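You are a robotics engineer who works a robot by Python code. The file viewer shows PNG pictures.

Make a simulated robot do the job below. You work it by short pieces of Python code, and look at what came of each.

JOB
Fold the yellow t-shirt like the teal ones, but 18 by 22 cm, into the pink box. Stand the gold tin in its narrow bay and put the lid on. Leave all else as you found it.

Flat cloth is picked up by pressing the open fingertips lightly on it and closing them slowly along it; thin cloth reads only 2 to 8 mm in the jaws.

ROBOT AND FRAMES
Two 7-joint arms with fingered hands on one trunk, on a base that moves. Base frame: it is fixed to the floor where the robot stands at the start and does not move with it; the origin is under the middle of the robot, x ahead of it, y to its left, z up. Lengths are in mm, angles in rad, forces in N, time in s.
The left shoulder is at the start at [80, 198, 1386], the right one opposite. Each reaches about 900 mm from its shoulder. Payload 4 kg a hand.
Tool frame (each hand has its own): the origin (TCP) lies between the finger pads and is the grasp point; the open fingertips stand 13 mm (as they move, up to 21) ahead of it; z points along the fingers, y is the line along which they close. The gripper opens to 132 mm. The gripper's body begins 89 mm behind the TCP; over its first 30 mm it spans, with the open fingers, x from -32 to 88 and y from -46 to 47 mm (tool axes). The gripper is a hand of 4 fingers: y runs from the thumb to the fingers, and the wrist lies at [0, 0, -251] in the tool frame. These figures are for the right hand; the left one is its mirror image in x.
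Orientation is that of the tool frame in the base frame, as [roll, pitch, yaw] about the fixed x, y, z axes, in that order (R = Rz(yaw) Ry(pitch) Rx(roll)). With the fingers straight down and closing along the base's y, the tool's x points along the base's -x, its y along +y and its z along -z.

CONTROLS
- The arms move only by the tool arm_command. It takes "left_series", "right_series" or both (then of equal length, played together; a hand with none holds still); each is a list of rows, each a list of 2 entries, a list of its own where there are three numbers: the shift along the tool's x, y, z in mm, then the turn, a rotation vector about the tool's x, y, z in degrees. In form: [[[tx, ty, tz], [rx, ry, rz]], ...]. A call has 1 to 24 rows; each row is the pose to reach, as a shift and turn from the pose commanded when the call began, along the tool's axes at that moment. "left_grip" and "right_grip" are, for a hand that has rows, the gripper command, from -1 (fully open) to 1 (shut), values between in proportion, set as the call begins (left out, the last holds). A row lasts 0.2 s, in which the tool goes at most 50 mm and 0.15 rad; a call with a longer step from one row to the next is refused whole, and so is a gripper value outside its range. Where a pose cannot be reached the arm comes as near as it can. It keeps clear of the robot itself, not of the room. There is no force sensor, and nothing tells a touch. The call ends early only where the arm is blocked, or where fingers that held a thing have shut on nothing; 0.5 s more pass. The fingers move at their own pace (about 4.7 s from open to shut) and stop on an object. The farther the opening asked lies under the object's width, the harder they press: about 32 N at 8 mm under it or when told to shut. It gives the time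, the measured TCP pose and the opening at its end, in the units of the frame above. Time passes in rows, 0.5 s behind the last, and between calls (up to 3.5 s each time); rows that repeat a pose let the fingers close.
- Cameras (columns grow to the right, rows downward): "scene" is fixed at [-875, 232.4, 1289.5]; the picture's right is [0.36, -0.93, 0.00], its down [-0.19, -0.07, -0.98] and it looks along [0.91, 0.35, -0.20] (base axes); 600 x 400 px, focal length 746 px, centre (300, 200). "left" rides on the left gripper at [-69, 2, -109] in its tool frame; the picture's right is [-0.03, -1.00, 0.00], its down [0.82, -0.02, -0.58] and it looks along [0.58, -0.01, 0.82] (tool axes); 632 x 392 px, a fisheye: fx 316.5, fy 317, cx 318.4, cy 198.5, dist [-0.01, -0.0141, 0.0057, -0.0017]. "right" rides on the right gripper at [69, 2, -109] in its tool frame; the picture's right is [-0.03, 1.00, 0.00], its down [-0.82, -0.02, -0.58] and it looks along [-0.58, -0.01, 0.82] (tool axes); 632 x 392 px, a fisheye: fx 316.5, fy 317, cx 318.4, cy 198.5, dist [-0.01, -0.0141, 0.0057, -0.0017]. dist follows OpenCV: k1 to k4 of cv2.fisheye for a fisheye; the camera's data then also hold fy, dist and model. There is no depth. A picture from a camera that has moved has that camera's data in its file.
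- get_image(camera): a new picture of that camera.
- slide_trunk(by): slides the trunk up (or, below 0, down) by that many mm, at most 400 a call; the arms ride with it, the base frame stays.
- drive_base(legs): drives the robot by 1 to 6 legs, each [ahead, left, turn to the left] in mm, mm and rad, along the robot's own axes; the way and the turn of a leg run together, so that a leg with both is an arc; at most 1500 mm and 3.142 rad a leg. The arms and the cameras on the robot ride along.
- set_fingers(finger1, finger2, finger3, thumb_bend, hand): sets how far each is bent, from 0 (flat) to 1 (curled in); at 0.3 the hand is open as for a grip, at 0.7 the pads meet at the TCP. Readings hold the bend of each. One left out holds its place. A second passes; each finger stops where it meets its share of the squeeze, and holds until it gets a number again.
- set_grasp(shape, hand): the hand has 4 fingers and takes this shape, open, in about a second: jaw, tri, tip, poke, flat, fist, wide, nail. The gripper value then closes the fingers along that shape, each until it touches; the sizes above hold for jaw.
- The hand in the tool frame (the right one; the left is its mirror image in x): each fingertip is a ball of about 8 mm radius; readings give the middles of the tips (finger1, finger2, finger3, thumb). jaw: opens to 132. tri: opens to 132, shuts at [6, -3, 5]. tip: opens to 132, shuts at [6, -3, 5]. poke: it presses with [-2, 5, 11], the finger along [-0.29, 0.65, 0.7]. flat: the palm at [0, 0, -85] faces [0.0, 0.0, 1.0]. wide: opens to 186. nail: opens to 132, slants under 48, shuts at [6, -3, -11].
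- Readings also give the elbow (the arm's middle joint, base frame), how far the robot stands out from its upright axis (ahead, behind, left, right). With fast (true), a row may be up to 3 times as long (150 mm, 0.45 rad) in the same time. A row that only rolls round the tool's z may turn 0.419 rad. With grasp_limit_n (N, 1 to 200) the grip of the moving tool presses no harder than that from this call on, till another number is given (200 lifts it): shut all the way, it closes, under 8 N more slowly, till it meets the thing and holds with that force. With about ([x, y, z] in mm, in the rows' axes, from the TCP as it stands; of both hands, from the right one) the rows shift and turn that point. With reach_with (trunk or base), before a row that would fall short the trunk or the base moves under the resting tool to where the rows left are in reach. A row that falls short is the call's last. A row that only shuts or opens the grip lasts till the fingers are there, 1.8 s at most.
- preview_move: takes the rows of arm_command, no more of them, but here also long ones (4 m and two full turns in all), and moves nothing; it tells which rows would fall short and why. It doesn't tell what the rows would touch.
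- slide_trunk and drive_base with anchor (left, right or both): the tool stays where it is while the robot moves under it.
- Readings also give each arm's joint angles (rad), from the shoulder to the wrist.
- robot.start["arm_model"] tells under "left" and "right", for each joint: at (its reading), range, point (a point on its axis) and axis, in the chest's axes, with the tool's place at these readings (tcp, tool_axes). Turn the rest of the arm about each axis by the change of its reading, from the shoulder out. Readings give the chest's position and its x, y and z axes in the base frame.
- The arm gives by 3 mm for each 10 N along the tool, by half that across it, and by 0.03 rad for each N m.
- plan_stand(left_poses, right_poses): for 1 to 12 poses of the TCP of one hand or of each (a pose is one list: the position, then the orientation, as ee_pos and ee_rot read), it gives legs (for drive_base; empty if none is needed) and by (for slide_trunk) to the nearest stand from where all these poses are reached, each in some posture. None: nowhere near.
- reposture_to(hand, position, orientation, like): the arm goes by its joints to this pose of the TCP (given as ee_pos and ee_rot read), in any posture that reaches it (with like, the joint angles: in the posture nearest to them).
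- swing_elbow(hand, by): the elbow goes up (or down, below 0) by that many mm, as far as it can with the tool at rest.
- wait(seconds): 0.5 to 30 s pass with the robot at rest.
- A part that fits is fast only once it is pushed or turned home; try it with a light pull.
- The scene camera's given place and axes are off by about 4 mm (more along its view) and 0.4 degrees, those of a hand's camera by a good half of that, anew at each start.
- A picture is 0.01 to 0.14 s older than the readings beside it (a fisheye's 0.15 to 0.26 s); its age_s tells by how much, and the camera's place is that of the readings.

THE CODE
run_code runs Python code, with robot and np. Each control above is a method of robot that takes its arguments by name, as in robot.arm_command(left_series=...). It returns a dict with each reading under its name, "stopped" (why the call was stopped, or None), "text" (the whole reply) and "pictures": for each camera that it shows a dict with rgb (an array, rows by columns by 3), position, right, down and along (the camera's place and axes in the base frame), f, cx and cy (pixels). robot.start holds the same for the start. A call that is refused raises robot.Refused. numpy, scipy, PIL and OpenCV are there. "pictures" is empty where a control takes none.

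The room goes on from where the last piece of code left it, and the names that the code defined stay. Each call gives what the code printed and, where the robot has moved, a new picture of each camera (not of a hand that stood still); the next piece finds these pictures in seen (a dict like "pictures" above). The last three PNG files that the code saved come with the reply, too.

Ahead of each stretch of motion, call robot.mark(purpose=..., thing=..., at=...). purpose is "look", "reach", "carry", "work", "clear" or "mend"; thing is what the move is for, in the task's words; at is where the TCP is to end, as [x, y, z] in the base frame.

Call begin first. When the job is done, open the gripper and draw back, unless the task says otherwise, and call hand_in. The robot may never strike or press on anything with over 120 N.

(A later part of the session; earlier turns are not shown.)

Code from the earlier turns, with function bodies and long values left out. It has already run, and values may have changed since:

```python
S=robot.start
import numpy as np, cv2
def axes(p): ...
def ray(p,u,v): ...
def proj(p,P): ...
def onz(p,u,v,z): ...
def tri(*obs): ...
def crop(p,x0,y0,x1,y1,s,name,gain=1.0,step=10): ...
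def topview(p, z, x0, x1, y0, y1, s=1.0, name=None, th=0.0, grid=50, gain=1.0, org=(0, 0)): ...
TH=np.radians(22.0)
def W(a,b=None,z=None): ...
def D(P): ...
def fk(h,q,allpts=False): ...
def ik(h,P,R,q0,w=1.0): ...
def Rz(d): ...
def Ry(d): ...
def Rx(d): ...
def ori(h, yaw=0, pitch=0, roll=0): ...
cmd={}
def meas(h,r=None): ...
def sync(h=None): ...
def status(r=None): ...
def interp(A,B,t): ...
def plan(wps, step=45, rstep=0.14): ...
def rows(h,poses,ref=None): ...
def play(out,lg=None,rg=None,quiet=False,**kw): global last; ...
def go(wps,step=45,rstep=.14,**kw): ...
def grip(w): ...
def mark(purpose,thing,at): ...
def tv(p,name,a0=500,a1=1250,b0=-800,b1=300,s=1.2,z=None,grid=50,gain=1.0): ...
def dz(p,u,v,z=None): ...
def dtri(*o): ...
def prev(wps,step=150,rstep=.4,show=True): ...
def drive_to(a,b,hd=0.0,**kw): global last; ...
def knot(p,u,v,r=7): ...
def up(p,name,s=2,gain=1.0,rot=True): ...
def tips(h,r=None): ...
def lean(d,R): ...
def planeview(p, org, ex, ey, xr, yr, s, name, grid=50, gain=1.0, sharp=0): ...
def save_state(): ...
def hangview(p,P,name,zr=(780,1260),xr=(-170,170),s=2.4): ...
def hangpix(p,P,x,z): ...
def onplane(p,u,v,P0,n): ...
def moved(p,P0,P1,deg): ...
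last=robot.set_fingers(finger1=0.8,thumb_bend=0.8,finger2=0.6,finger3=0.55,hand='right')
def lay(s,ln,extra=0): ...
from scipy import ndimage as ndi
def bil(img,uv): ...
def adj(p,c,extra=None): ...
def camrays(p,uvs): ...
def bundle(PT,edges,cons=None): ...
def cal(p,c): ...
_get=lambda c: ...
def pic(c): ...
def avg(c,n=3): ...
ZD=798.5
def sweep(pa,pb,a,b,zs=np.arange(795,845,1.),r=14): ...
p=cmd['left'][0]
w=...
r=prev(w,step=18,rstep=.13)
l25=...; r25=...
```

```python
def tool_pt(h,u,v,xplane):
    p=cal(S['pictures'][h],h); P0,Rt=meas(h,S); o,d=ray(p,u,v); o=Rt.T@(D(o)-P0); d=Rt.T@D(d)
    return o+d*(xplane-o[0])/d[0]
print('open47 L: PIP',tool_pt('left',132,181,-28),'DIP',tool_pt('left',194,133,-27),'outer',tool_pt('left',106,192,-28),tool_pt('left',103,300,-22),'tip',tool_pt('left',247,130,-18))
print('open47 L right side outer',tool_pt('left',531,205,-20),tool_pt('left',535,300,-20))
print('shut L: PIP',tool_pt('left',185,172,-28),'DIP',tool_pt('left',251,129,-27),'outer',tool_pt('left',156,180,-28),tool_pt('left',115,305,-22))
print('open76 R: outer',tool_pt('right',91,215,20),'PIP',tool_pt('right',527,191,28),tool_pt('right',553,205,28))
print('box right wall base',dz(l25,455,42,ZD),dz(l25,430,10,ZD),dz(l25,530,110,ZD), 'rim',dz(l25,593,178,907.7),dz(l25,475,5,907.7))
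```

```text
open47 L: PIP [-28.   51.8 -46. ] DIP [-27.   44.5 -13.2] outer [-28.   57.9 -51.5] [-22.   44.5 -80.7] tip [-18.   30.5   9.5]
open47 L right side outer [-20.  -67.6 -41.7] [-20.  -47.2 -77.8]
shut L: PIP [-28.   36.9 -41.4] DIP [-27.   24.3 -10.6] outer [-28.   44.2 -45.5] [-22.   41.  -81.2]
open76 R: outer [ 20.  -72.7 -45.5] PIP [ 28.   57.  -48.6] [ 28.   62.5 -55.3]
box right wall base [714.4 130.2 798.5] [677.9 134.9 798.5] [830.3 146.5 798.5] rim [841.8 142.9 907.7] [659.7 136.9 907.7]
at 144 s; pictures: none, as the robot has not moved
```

```python
Rs=ori('left',-53,0); P=np.array([618,27,815.5])
w=[dict(left=(P+[0,0,30],Rs),step=25),dict(left=(P,Rs),step=10),dict(left=(P+[-16,3,0],Rs),step=5),dict(left=(P+[-14,5,35],Rs),step=14),dict(left=([690,55,875],ori('left',-33,0)),step=25)]
r=prev(w,step=18,rstep=.13)
if 'every row' in r['text']:
    mark('work','yellow t-shirt',P+[-16,3,0])
    go(w,lg=grip(36))
    l26=avg('left'); r26=avg('right'); tv(l26,'a.png',540,820,-160,160,3.5,z=806,grid=20); up(l26,'b.png')
```

```text
19 rows: every row is in reach
left [690.6  54.8 874.1] ypr [-33.   -0.2  -0.2] w 34.9 jaw q [0.03, -0.3, 0.87, 1.22, 0.81, -2.26, -1.37] elb [ 384.5   44.2 1094. ] cmd err [ 0.6 -0.2 -0.9]
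right [ 680.3 -344.4  990.1] ypr [44.8  8.1 -0.1] w 125.0 jaw q [0.06, -0.48, 1.15, 1.43, 2.15, 2.64, -0.31] elb [ 370.3 -356.7 1119. ] cmd err [0.3 0.6 0.1]
base [ 237.  -153.7] 0.5 chest z 1376.7 t 148.2 stopped None
at 148 s; pictures: scene, left, a.png, b.png
```

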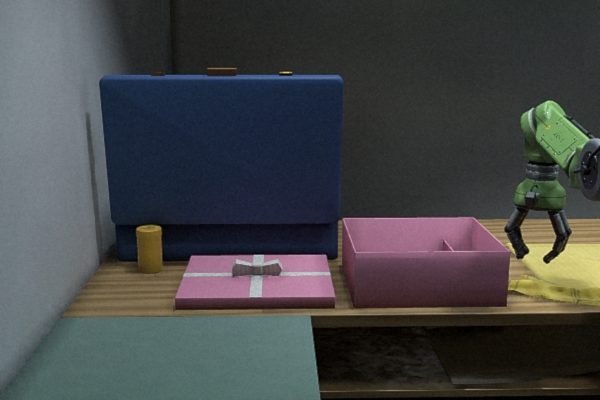

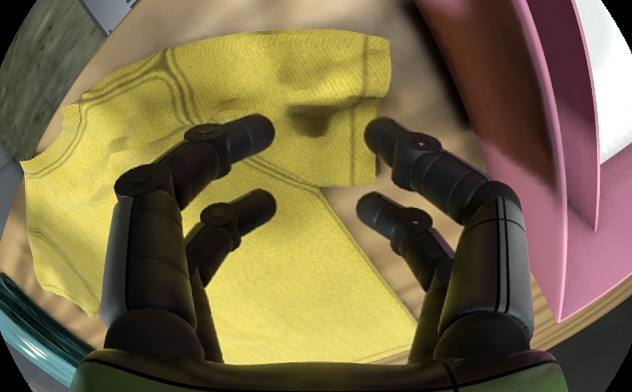

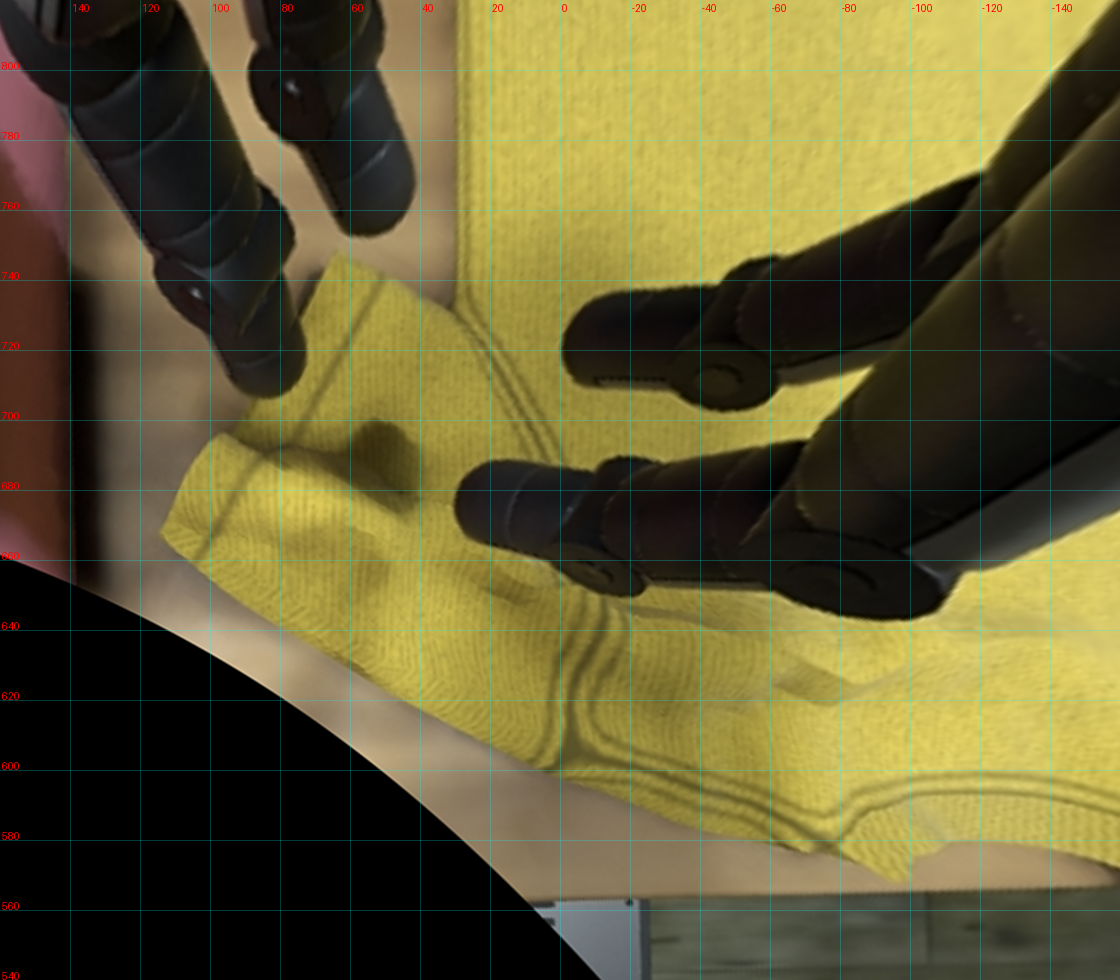

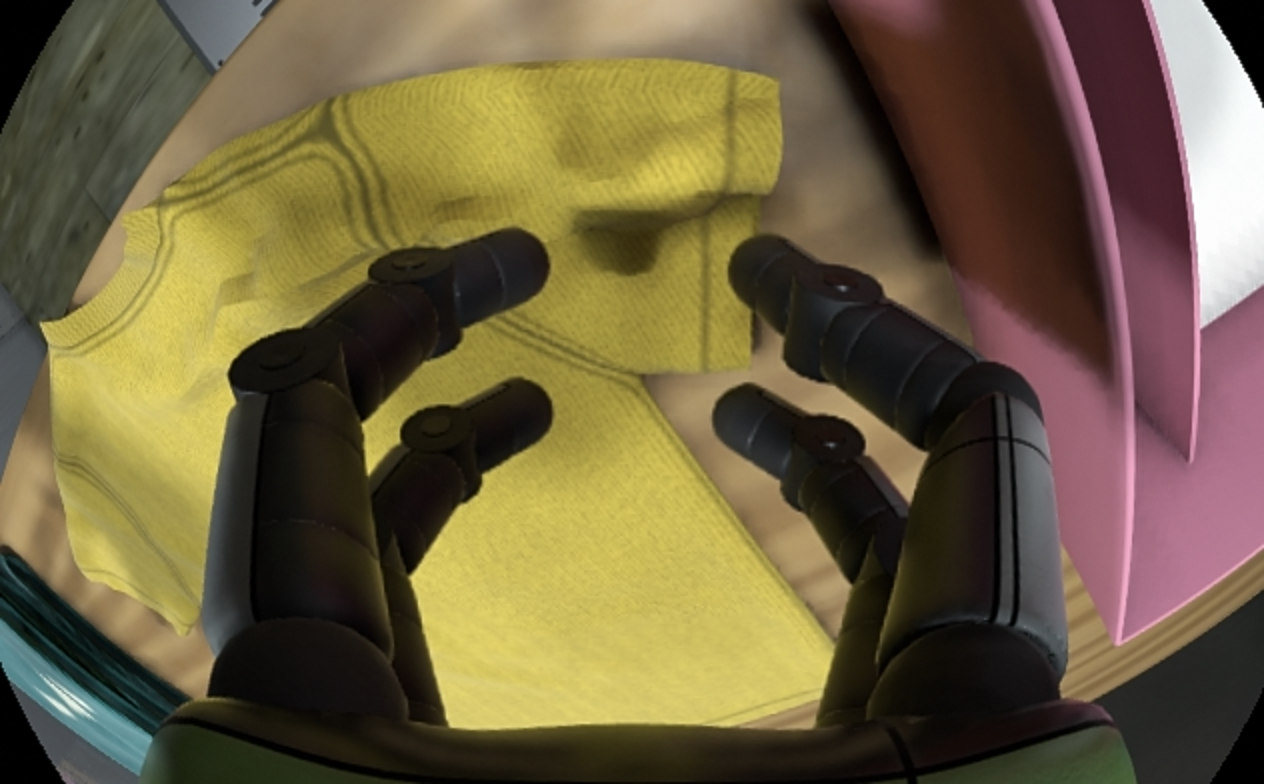

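```python
def ymask(raw):
    f=raw.astype(np.float32)+1; return (f[...,2]/f[...,1]<0.56)&(f[...,1]/f[...,0]>0.86)&(f[...,1]>45)
def edges_b(p,z,alist,b0=-440,b1=140):
    raw=topview(p,z,540,1060,b0,b1,1,None,TH); m=ndi.binary_opening(ymask(raw),iterations=2); out=[]
    for a in alist:
        i=np.nonzero(m[int(1060-a)])[0]
        out.append((a,int(b1-i[0]),int(b1-i[-1]-1)) if len(i) else (a,None,None))
    return out
for nm,p in(('l25',l25),('r25',r25),('l26',l26),('r26',r26)): print(nm,edges_b(p,803,(760,820,880,940)))
tv(r26,'a.png',520,1060,-400,160,2,z=804)
```

```text
l25 [(760, 22, -291), (820, 22, -292), (880, 33, -293), (940, 17, -298)]
r25 [(760, 140, -298), (820, 16, -299), (880, 17, -301), (940, 19, -400)]
l26 [(760, 29, -141), (820, 29, -162), (880, 30, -203), (940, 67, -228)]
r26 [(760, 140, -297), (820, 19, -298), (880, 20, -300), (940, 21, -402)]
at 148 s; pictures: a.png
```

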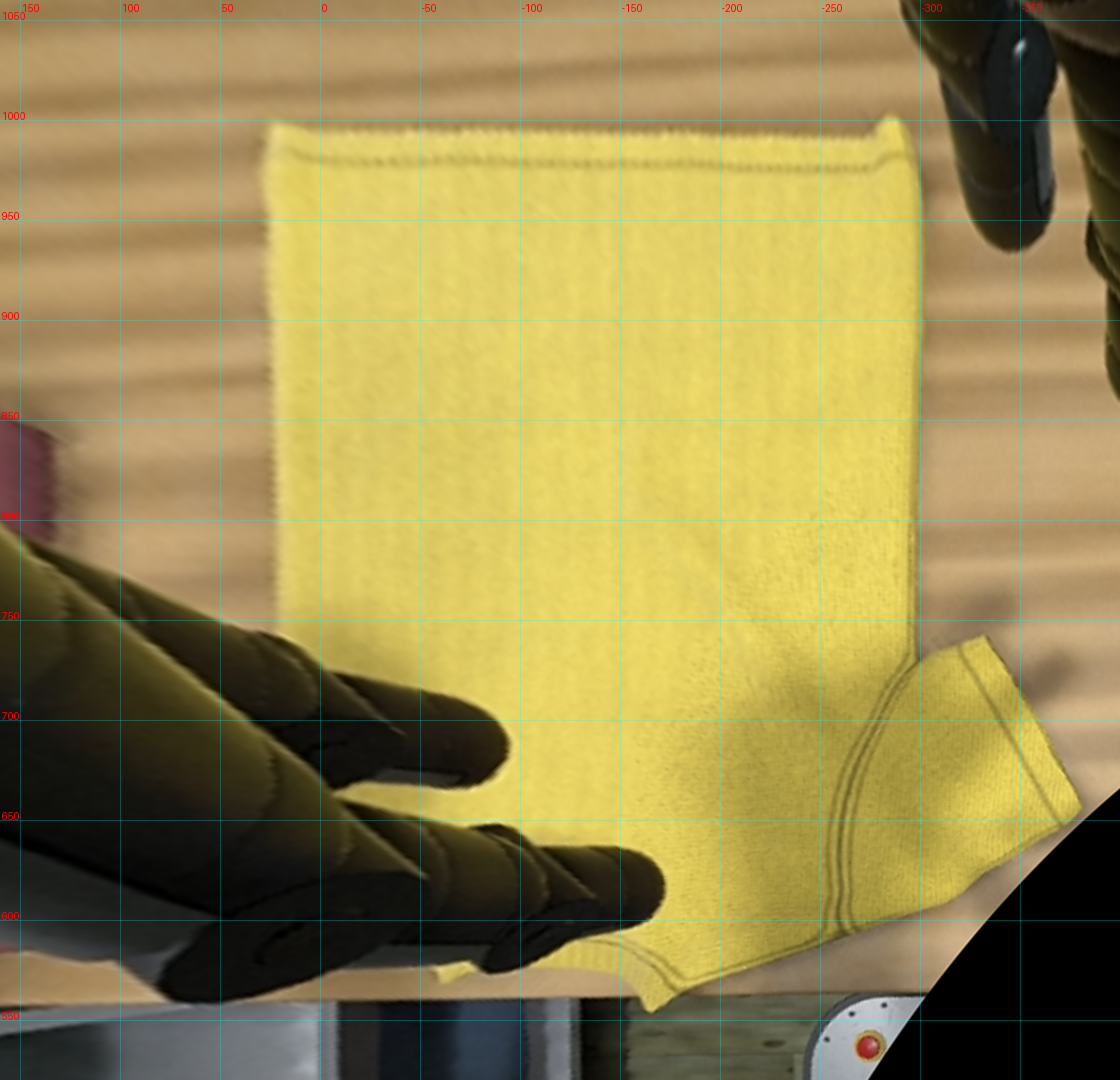

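```python
l27=avg('left'); r27=avg('right')
print(edges_b(l27,803,(760,820,880)),edges_b(r27,803,(760,820,880)))
print(D(l26['position']),D(l27['position']),np.abs(l26['rgb'].astype(int)-l27['rgb']).mean(), l27['age_s'])
print(dtri((l27,322,187),(r27,*proj(r27,W([733,20,803])))))
for nm,a,b in [('side L',800,24),('hem mid',978,-60),('hemL',980,15),('armpit R',725,-290),('collar',585,-170)]:
    print(nm,sweep(r27,l27,a,b))
print(dz(l25,395,139,803),dz(l27,322,187,803))
print(dz(l25,266,86,808),dz(l27,163,64,808), dtri((l25,266,86),(l27,163,64)), dtri((l25,395,139),(l27,322,187)))
```

```text
[(760, 29, -140), (820, 29, -161), (880, 30, -203)] [(760, 140, -298), (820, 18, -298), (880, 20, -300)]
[631.7  91.1 984.5] [631.7  91.1 984.5] 1.0600875635064153 0.211
(array([736.2,  29.5, 797. ]), [0.8, 0.8])
side L (np.float64(801.0), 0.75)
hem mid (np.float64(808.0), 0.36)
hemL (np.float64(815.0), 0.54)
armpit R (np.float64(844.0), 0.38)
collar (np.float64(837.0), 0.17)
[735.9  23.4 803. ] [733.8  31.4 803. ]
[609.9  -3.5 808. ] [606.2  -2.3 808. ] (array([608.4,   1.1, 817. ]), [1.6, 1.6]) (array([790.9,  -2.2, 700.8]), [0.3, 0.3])
at 148 s; pictures: none, as the robot has not moved
```

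```python
sc27=avg('scene'); crop(sc27,490,190,590,310,9,'a.png',1.3)
print(tips('left'))
for a in (680,700,720,740): print(a,onplane(sc27,505.5,229,[a,0,0],np.array([1,0,0])))
```

```text
[[662.7  43.4 868.7]
 [691.4  23.8 867.6]
 [720.2  66.2 868.6]
 [688.5  86.5 868. ]]
680 [680.  120.8 923.9]
700 [700.  114.8 918.6]
720 [720.  108.8 913.3]
740 [740.  102.7 908.1]
at 148 s; pictures: a.png
```

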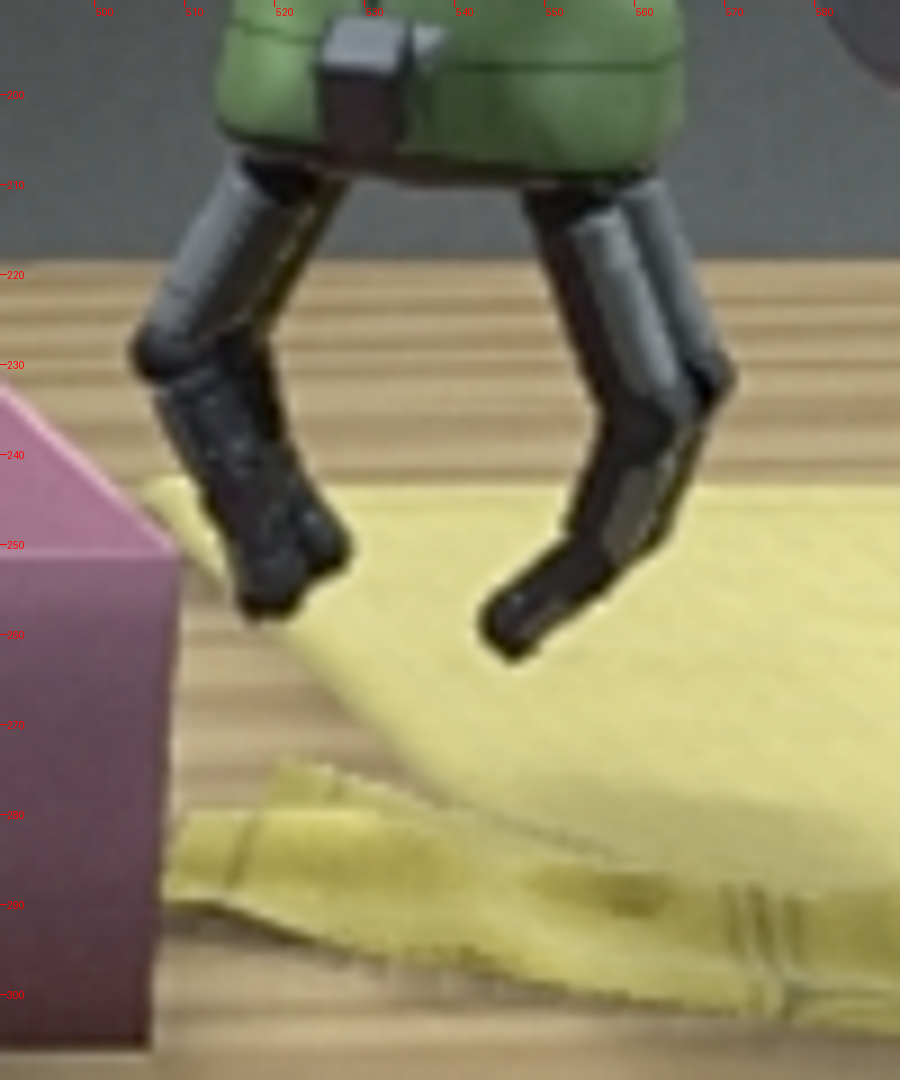

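```python
def pinch(h,T,R,inward,op,lift=None,press=0.0,n=6):
    g={'lg':1} if h=='left' else {'rg':1}
    T=np.array(T,float); T2=T+np.array(inward)*op/2+[0,0,-press]
    w=[{h:(T2,R),'n':int(np.ceil(op/5.6))},{h:(T2,R),'n':3}]
    if lift is not None: w.append({h:(T2+np.array(lift),R),'step':10})
    go(w,**g); print(last[h+'_fingertips'])
Rl=ori('left',-28,0); T=np.array([717,69,811.])
mark('reach','yellow t-shirt',T)
go([dict(left=(T+[0,-2,22],Rl),step=20),dict(left=(T,Rl),step=7)],lg=grip(28)); print(tips('left'))
mark('work','yellow t-shirt',[707,-137,826])
pinch('left',T,Rl,[-.47,-.88,0],28,lift=[-2,-10,28])
l28=pic('left'); r28=pic('right'); up(l28,'a.png',gain=1.1)
```

```text
left [717.5  67.2 815.2] ypr [-28.   -0.   -0.2] w 29.3 jaw q [0.06, -0.12, 0.67, 1.08, 0.66, -1.99, -1.47] elb [ 410.7   47.6 1086. ] cmd err [ 0.5 -1.8  4.2]
right [ 679.5 -345.1  990.2] ypr [44.8  8.1 -0.1] w 125.0 jaw q [0.06, -0.48, 1.15, 1.42, 2.15, 2.64, -0.3] elb [ 370.7 -355.8 1119. ] cmd err [-0.5 -0.1  0.2]
base [ 237.  -153.7] 0.5 chest z 1376.8 t 150.2 stopped None
[[691.5  56.2 810.8]
 [723.4  39.6 810.3]
 [744.   77.9 810.5]
 [710.8  95.9 810.1]]
left [708.6  46.2 838.7] ypr [-28.   -0.1   0.1] w 0.0 jaw q [0.0, -0.2, 0.76, 1.13, 0.71, -2.09, -1.36] elb [ 400.    42.3 1089. ] cmd err [ 0.2 -0.5 -0.3]
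right [ 679.9 -344.6  990.4] ypr [44.8  8.1 -0.1] w 125.0 jaw q [0.06, -0.48, 1.15, 1.42, 2.15, 2.65, -0.31] elb [ 370.3 -356.7 1119. ] cmd err [-0.1  0.4  0.4]
base [ 237.  -153.7] 0.5 chest z 1376.6 t 152.9 stopped None
[[-17.7, 8.5, 5.0], [17.3, 6.4, 4.9], [18.2, -4.9, 6.9], [-19.4, -5.9, 6.4]]
at 153 s; pictures: scene, left, a.png
```

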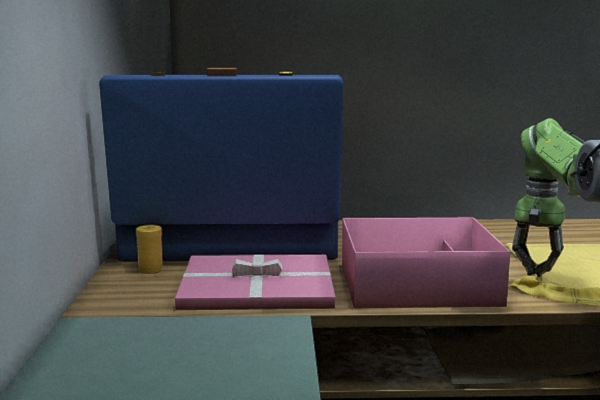

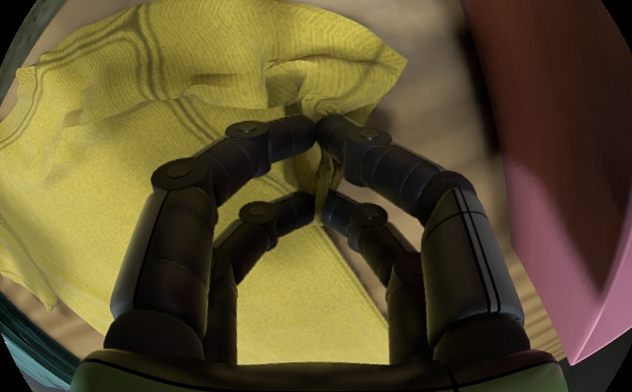

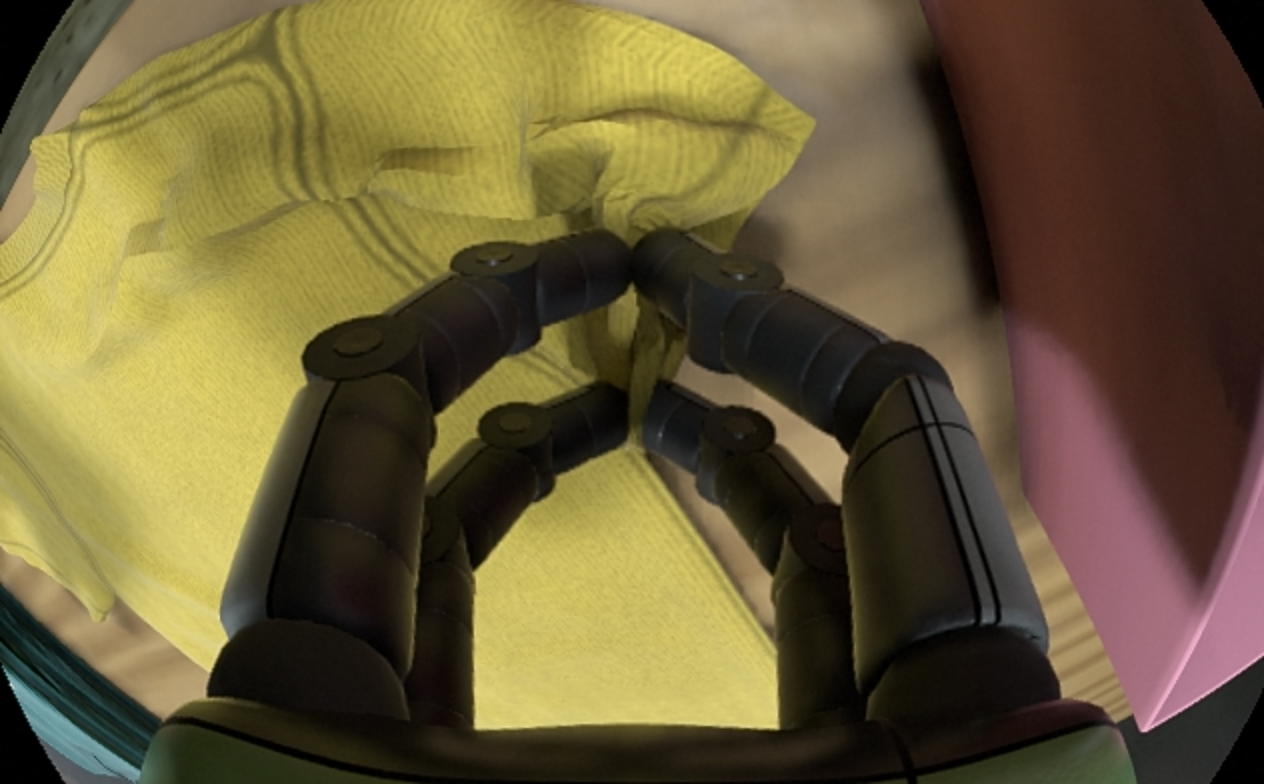

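```python
w=[dict(left=([707,15,875],ori('left',-18,0)),step=16),dict(left=([705,-45,897],ori('left',0,0)),step=16),dict(left=([704,-105,872],ori('left',18,0)),step=16),dict(left=([705,-137,832],ori('left',28,0)),step=12)]
r=prev(w,step=16,rstep=.13)
if 'every row' in r['text']:
    go(w,rstep=.1); l29,r29,sc29=avg('left'),avg('right'),avg('scene')
    tv(l29,'a.png',560,1040,-320,100,2.4,z=808); up(l29,'b.png'); crop(sc29,480,200,600,320,7,'c.png',1.2)
```

```text
17 rows: every row is in reach
left [ 704.9 -137.6  831.7] ypr [27.8 -0.   0.1] w 0.0 jaw q [-0.44, -0.11, 0.87, 0.83, 0.63, -1.94, -0.02] elb [ 425.2  -10.  1113. ] cmd err [-0.1 -0.6 -0.3]
right [ 680.  -344.9  990.1] ypr [44.8  8.1 -0.1] w 125.0 jaw q [0.06, -0.48, 1.15, 1.43, 2.15, 2.64, -0.31] elb [ 370.3 -356.7 1119. ] cmd err [-0.   0.1  0.1]
base [ 237.  -153.7] 0.5 chest z 1376.7 t 160.8 stopped None
at 161 s; pictures: scene, left, a.png, b.png, c.png
```

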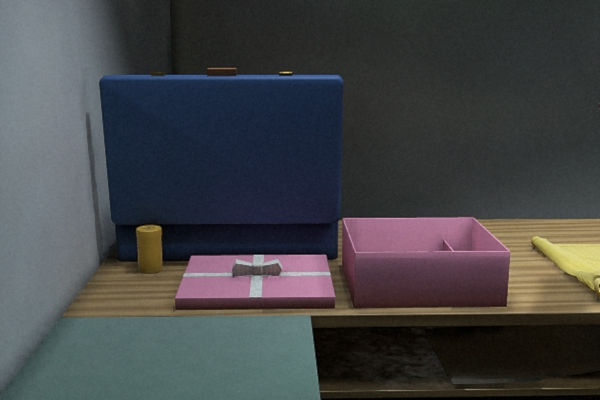

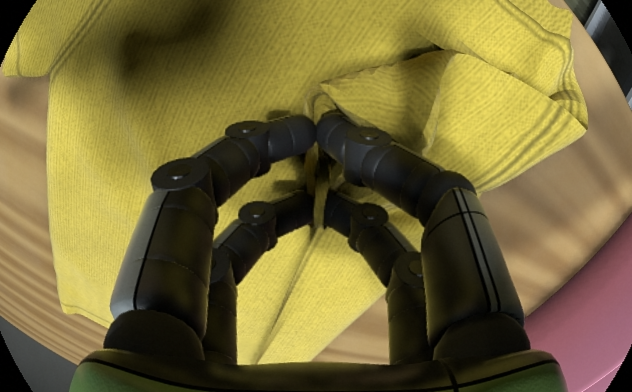

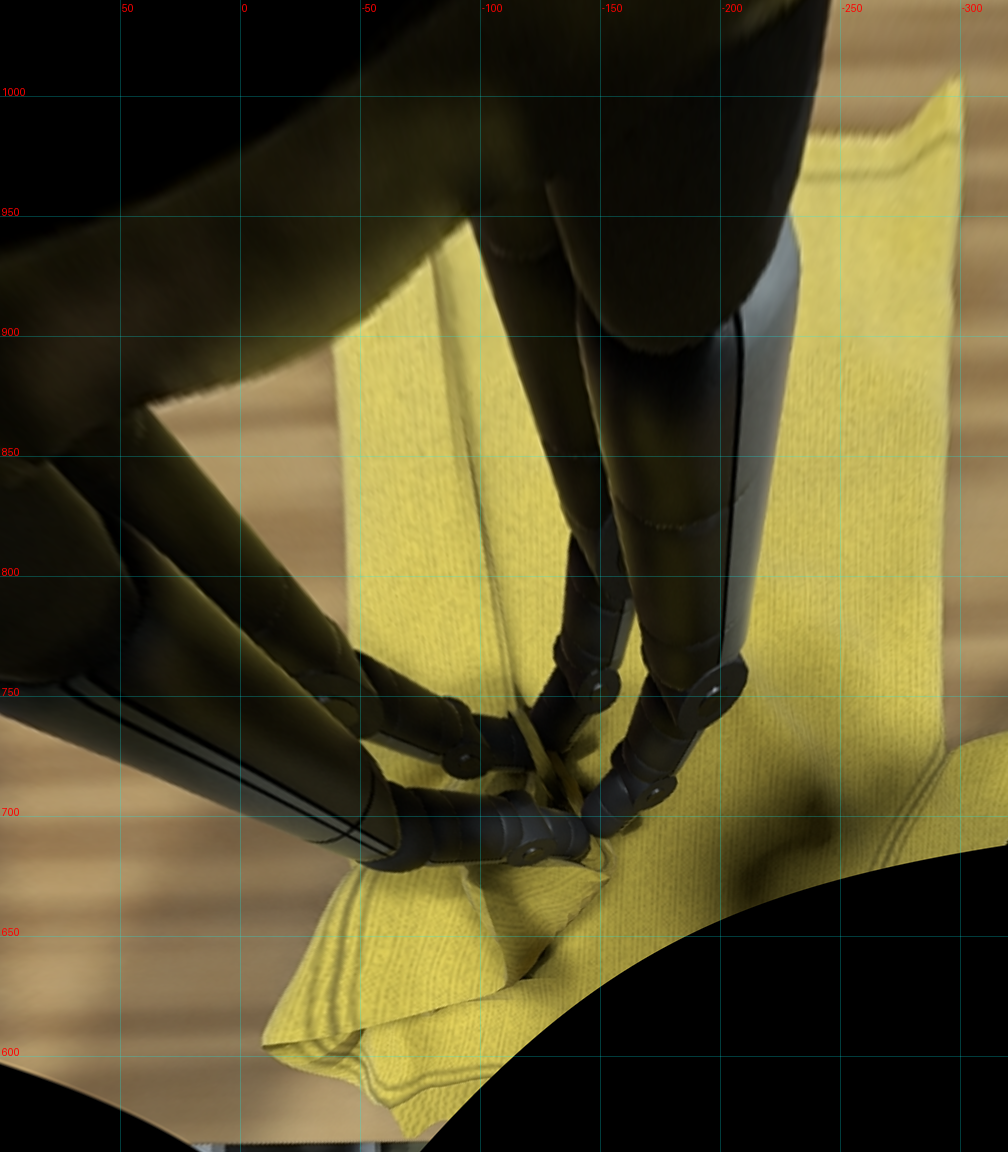

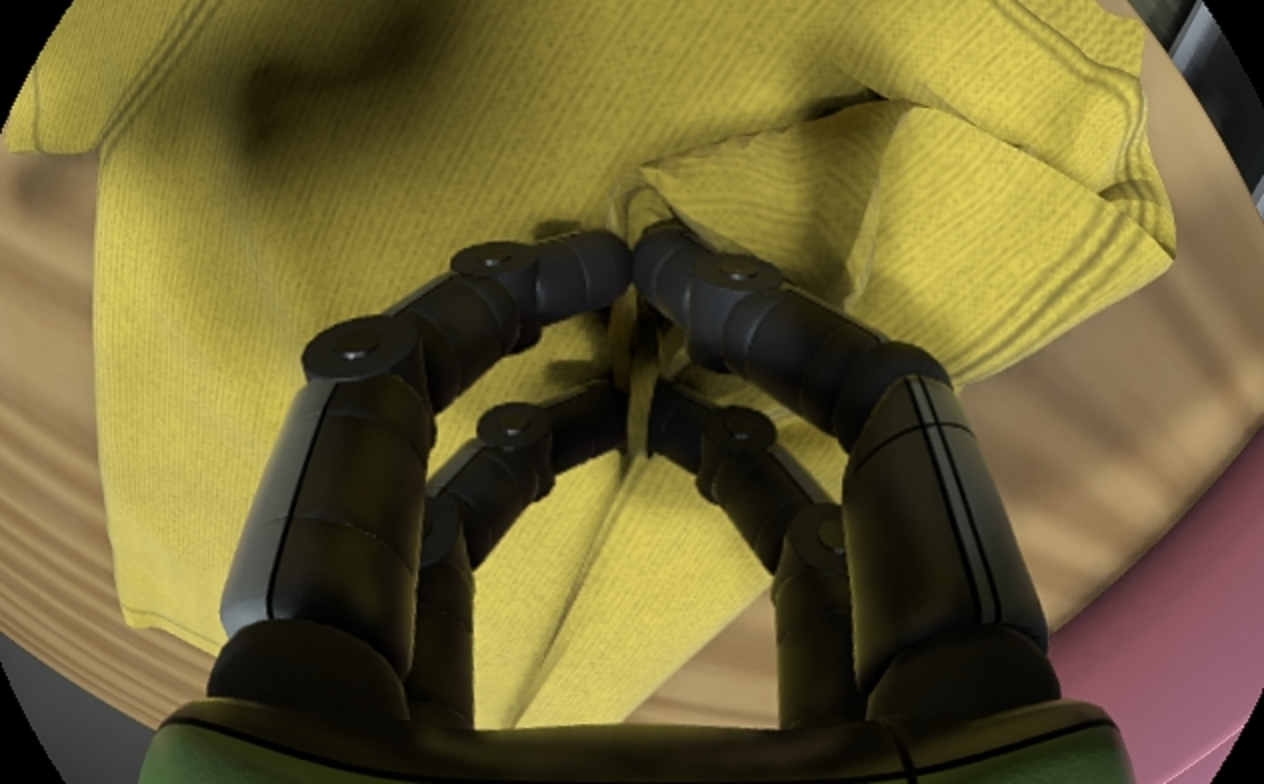

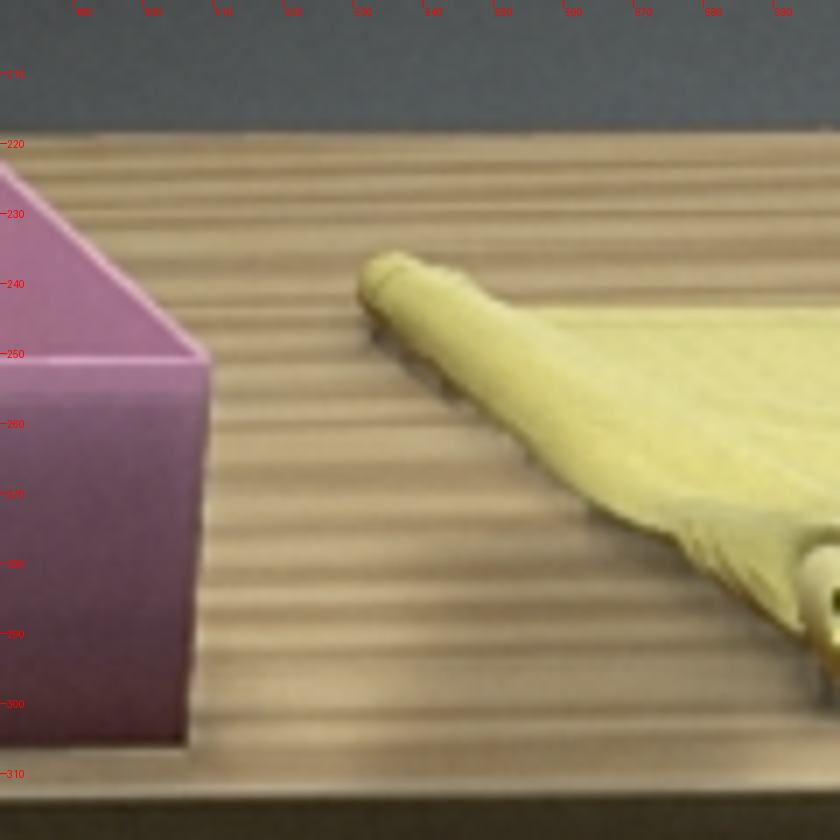

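```python
p=cmd['left'][0]
mark('clear','yellow t-shirt',[690,-40,960])
go([dict(left=(p+[3,-6,0],None),n=4),dict(left=(p+[3,-6,45],None),step=15),dict(left=([680,-40,975],ori('left',-15,0)),step=30)],lg=grip(90))
l30,r30=avg('left'),avg('right')
tv(l30,'a.png',540,1040,-400,60,2.2,z=812); tv(r30,'b.png',540,1040,-400,60,2.2,z=812)
```

```text
left [680.3 -40.1 974.8] ypr [-15.2   0.2   0. ] w 89.8 jaw q [-0.23, -0.45, 1.32, 1.09, 1.03, -2.56, -0.59] elb [ 388.4   24.3 1144. ] cmd err [ 0.3 -0.1 -0.2]
right [ 680.  -344.6  990.2] ypr [44.8  8.1 -0.1] w 125.0 jaw q [0.06, -0.48, 1.15, 1.42, 2.15, 2.64, -0.31] elb [ 370.7 -355.8 1119. ] cmd err [0.  0.4 0.2]
base [ 237.  -153.7] 0.5 chest z 1376.7 t 164.0 stopped None
at 164 s; pictures: scene, left, a.png, b.png
```

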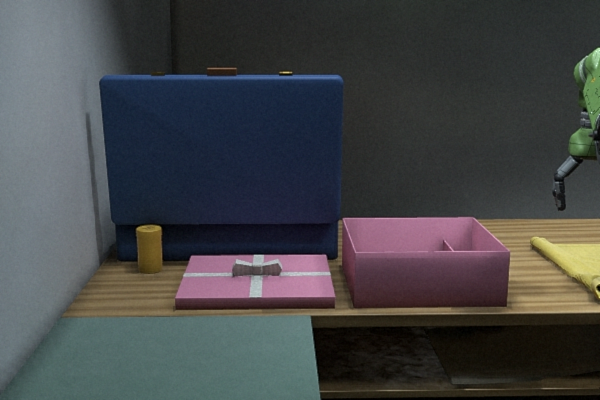

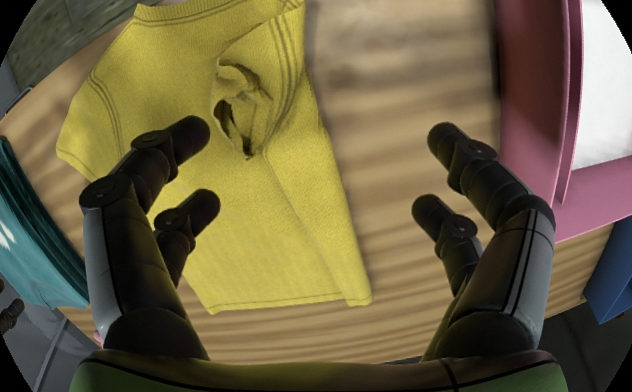

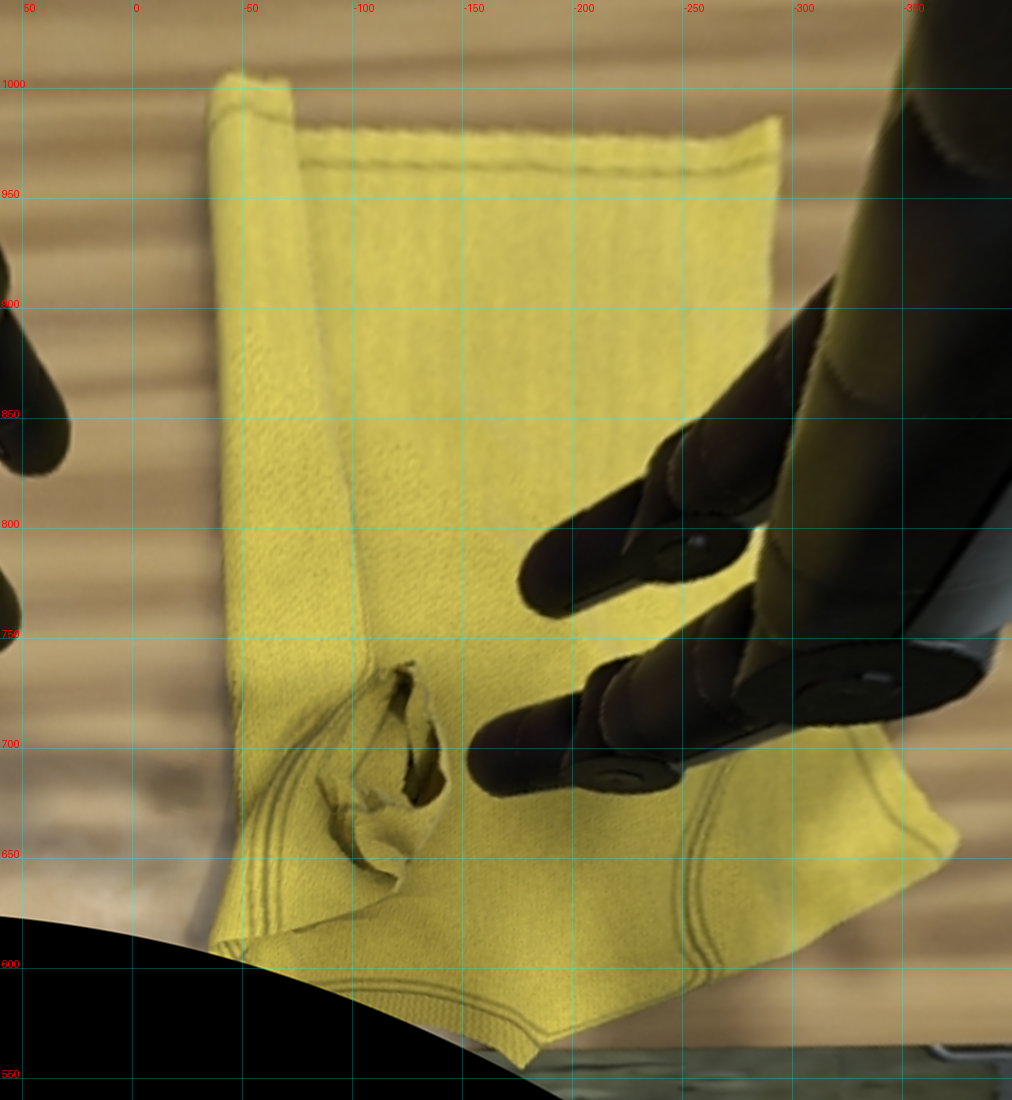

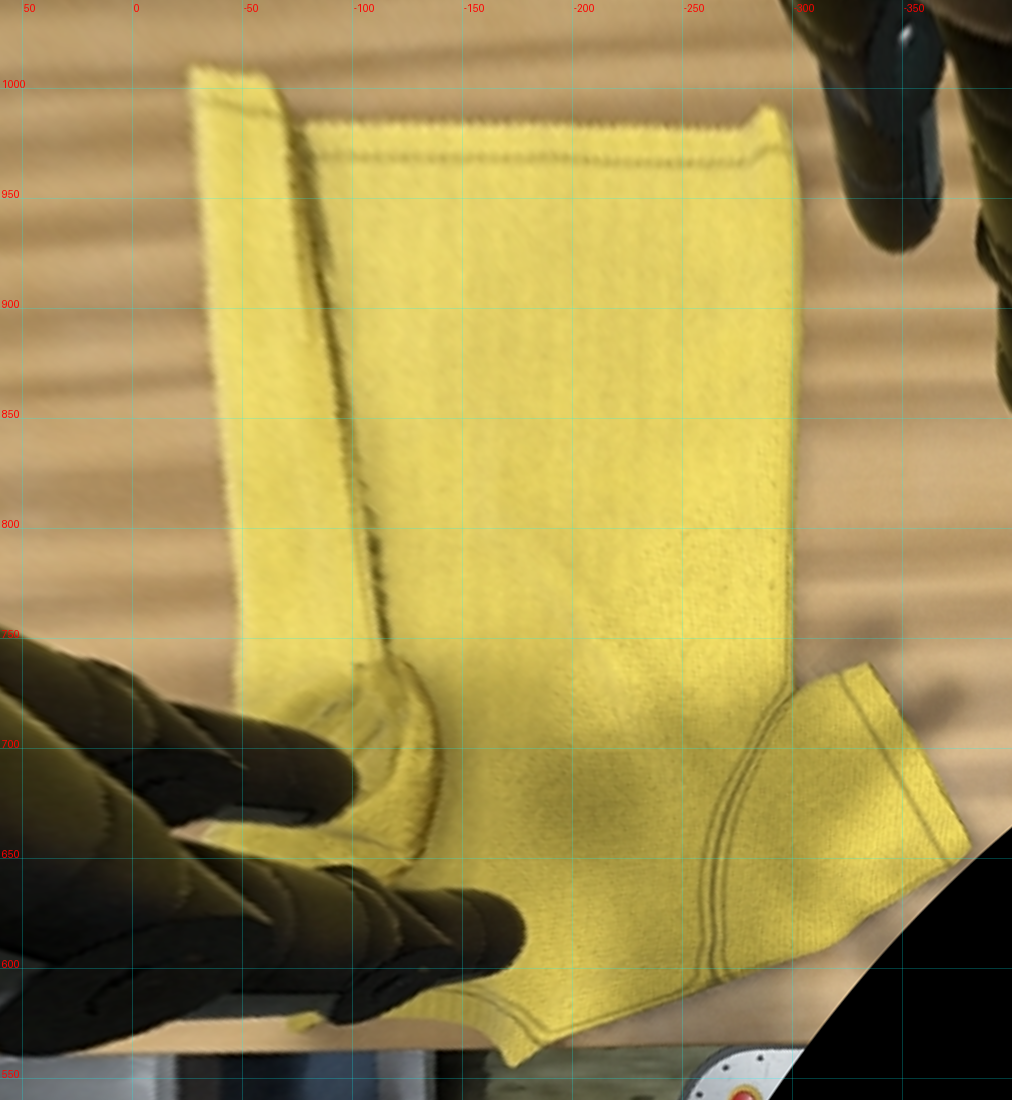

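```python
crop(l30,180,0,340,180,7,'a.png',1.2); crop(r30,380,130,500,260,8,'b.png',1.0)
for a in (730,700,670,645):
    print(a,[sweep(l30,r30,a,b,zs=np.arange(800,860,1.),r=12) for b in(-100,-115,-130)])
```

```text
730 [(np.float64(812.0), 0.45), (np.float64(827.0), 0.37), (np.float64(851.0), 0.4)]
700 [(np.float64(801.0), 0.34), (np.float64(802.0), 0.18), (np.float64(810.0), 0.55)]
670 [(np.float64(859.0), 0.23), (np.float64(835.0), 0.2), (np.float64(837.0), 0.56)]
645 [(np.float64(852.0), 0.41), (np.float64(819.0), 0.58), (np.float64(817.0), 0.12)]
at 164 s; pictures: a.png, b.png
```

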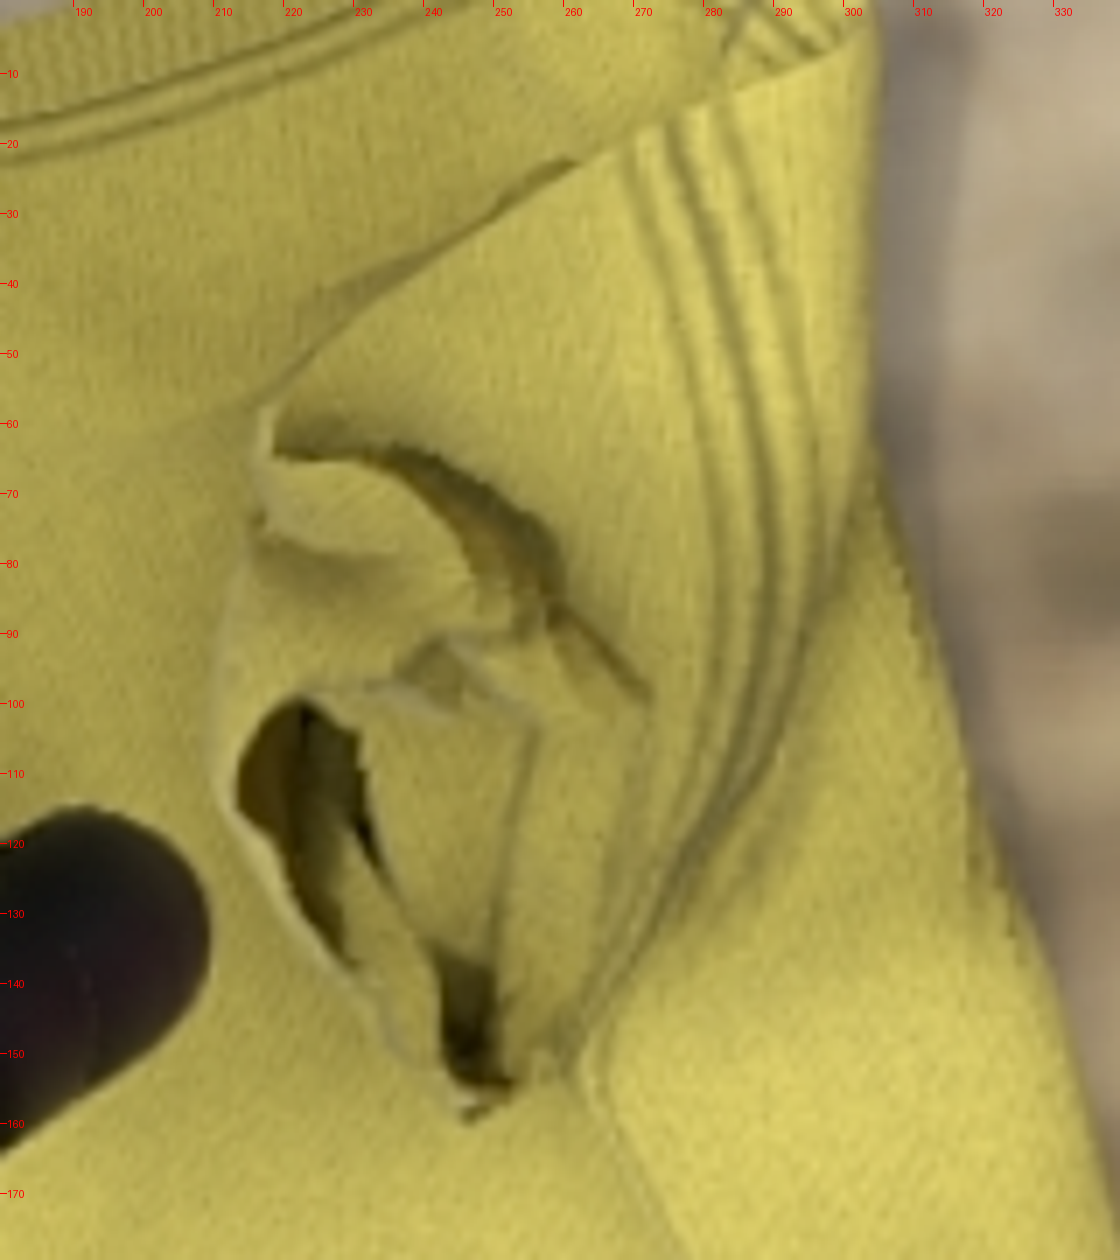

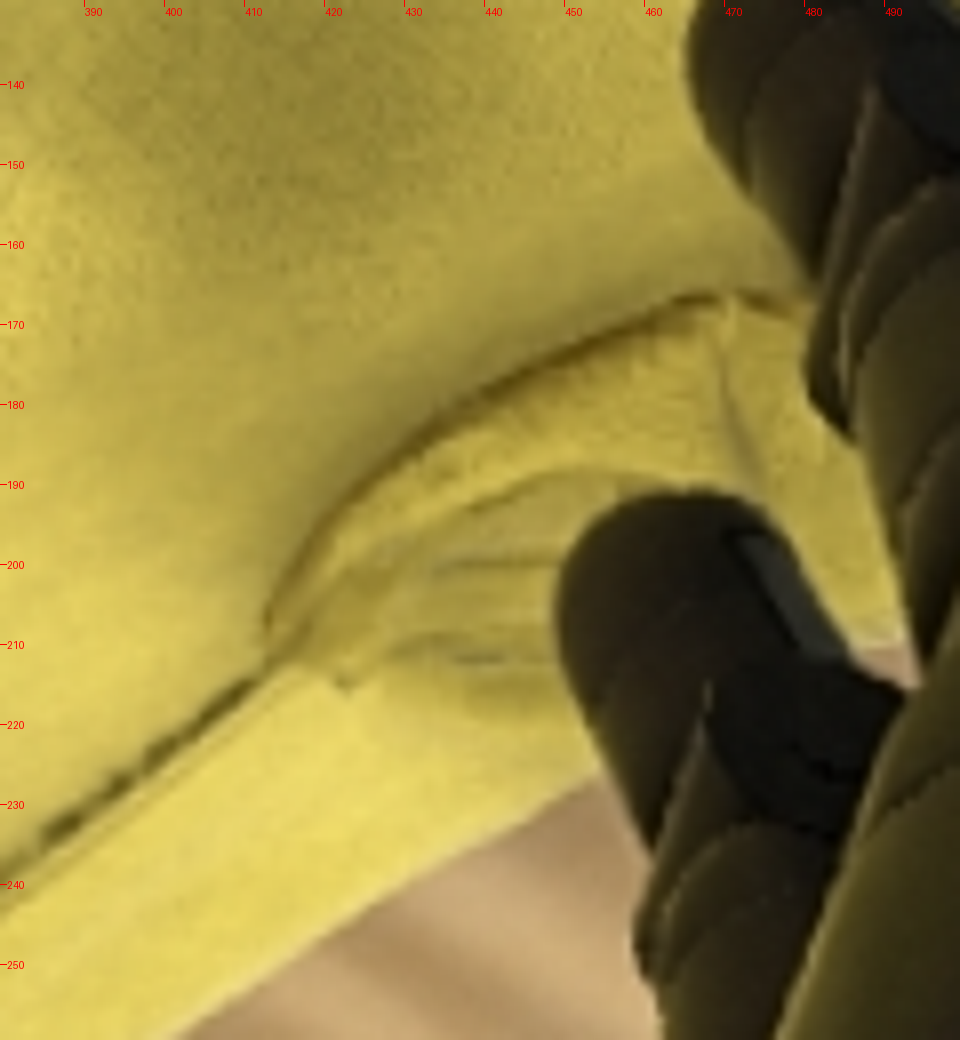

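```python
Rl=ori('left',0,0)
mark('mend','yellow t-shirt',[682,-200,822])
w=[dict(left=([668,-55,870],Rl),step=18),dict(left=([668,-62,827],Rl),step=12),dict(left=([672,-130,825],Rl),step=12),dict(left=([682,-195,822],Rl),step=12),dict(left=([684,-195,850],Rl),step=14),dict(left=([690,-70,960],ori('left',-10,0)),step=35)]
r=prev(w,step=25)
go(w[:4],lg=grip(4),quiet=True); l31=pic('left'); status()
up(l31,'a.png')
```

```text
30 rows: every row is in reach
left [ 681.3 -195.4  822. ] ypr [-0.1  0.1  0.4] w 7.8 jaw q [-0.58, -0.05, 0.8, 0.82, 0.61, -1.91, -0.38] elb [ 423.3  -30.8 1111. ] cmd err [-0.7 -0.4  0. ]
right [ 680.  -345.2  990.1] ypr [44.8  8.1 -0.1] w 125.0 jaw q [0.06, -0.48, 1.15, 1.43, 2.15, 2.64, -0.31] elb [ 370.3 -356.7 1119. ] cmd err [ 0.  -0.2  0.1]
base [ 237.  -153.7] 0.5 chest z 1376.7 t 168.8 stopped None
at 169 s; pictures: scene, left, a.png
```

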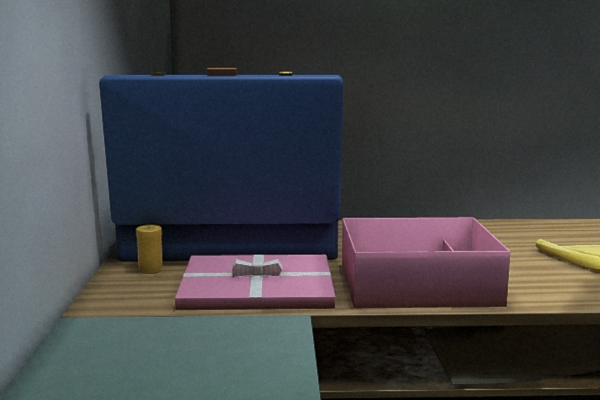

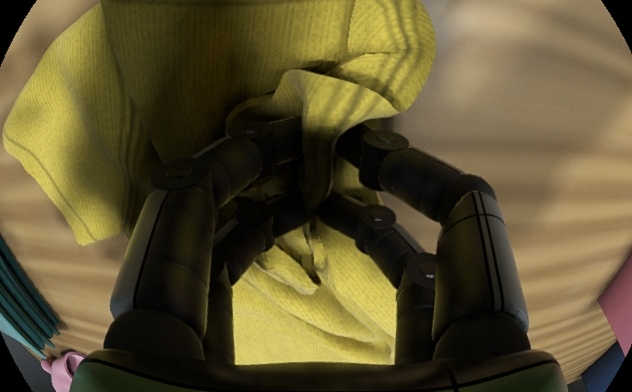

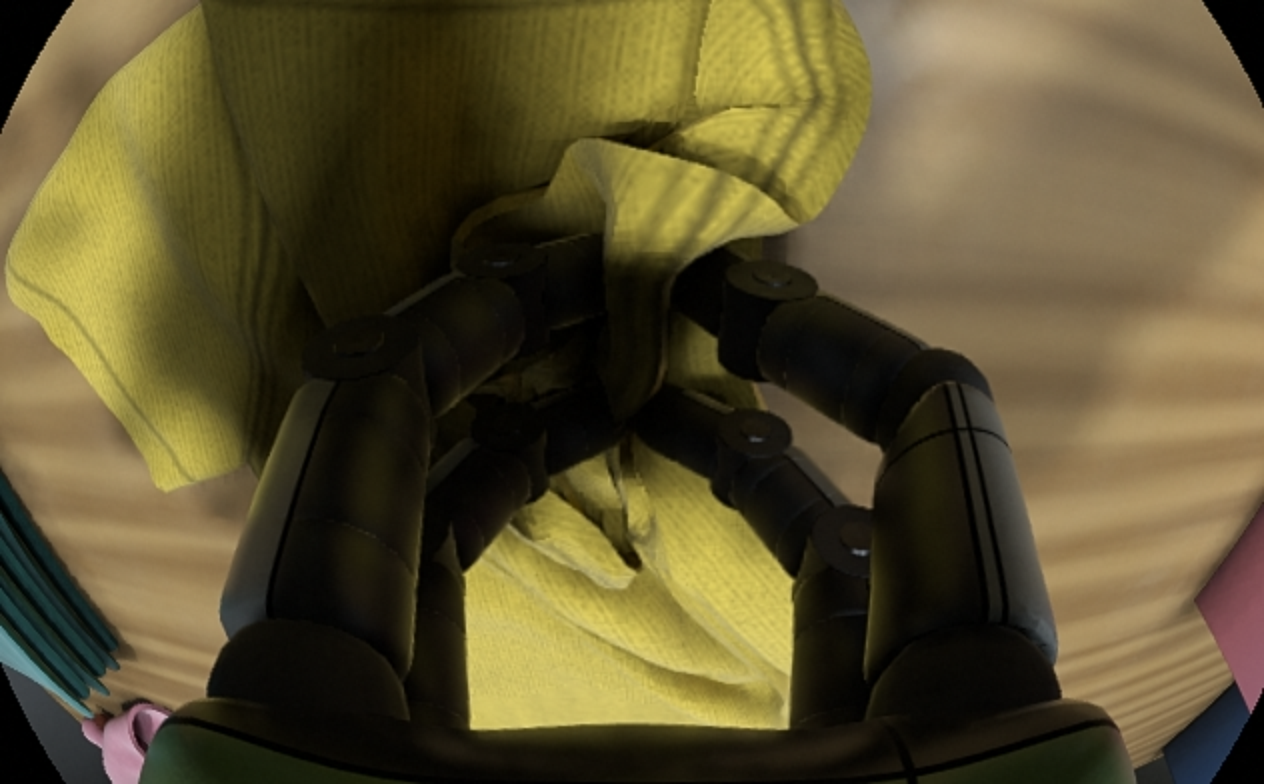

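```python
print(last['left_fingertips'])
r31=avg('right'); l31=avg('left')
tv(r31,'a.png',540,1040,-400,60,2.2,z=808); up(r31,'b.png'); crop(l31,200,40,460,330,4,'c.png',2.0)
```

```text
[[-18.4, 6.2, 4.2], [18.0, 9.0, 3.8], [17.2, -7.9, 4.1], [-17.8, -10.5, 4.0]]
at 169 s; pictures: a.png, b.png, c.png
```

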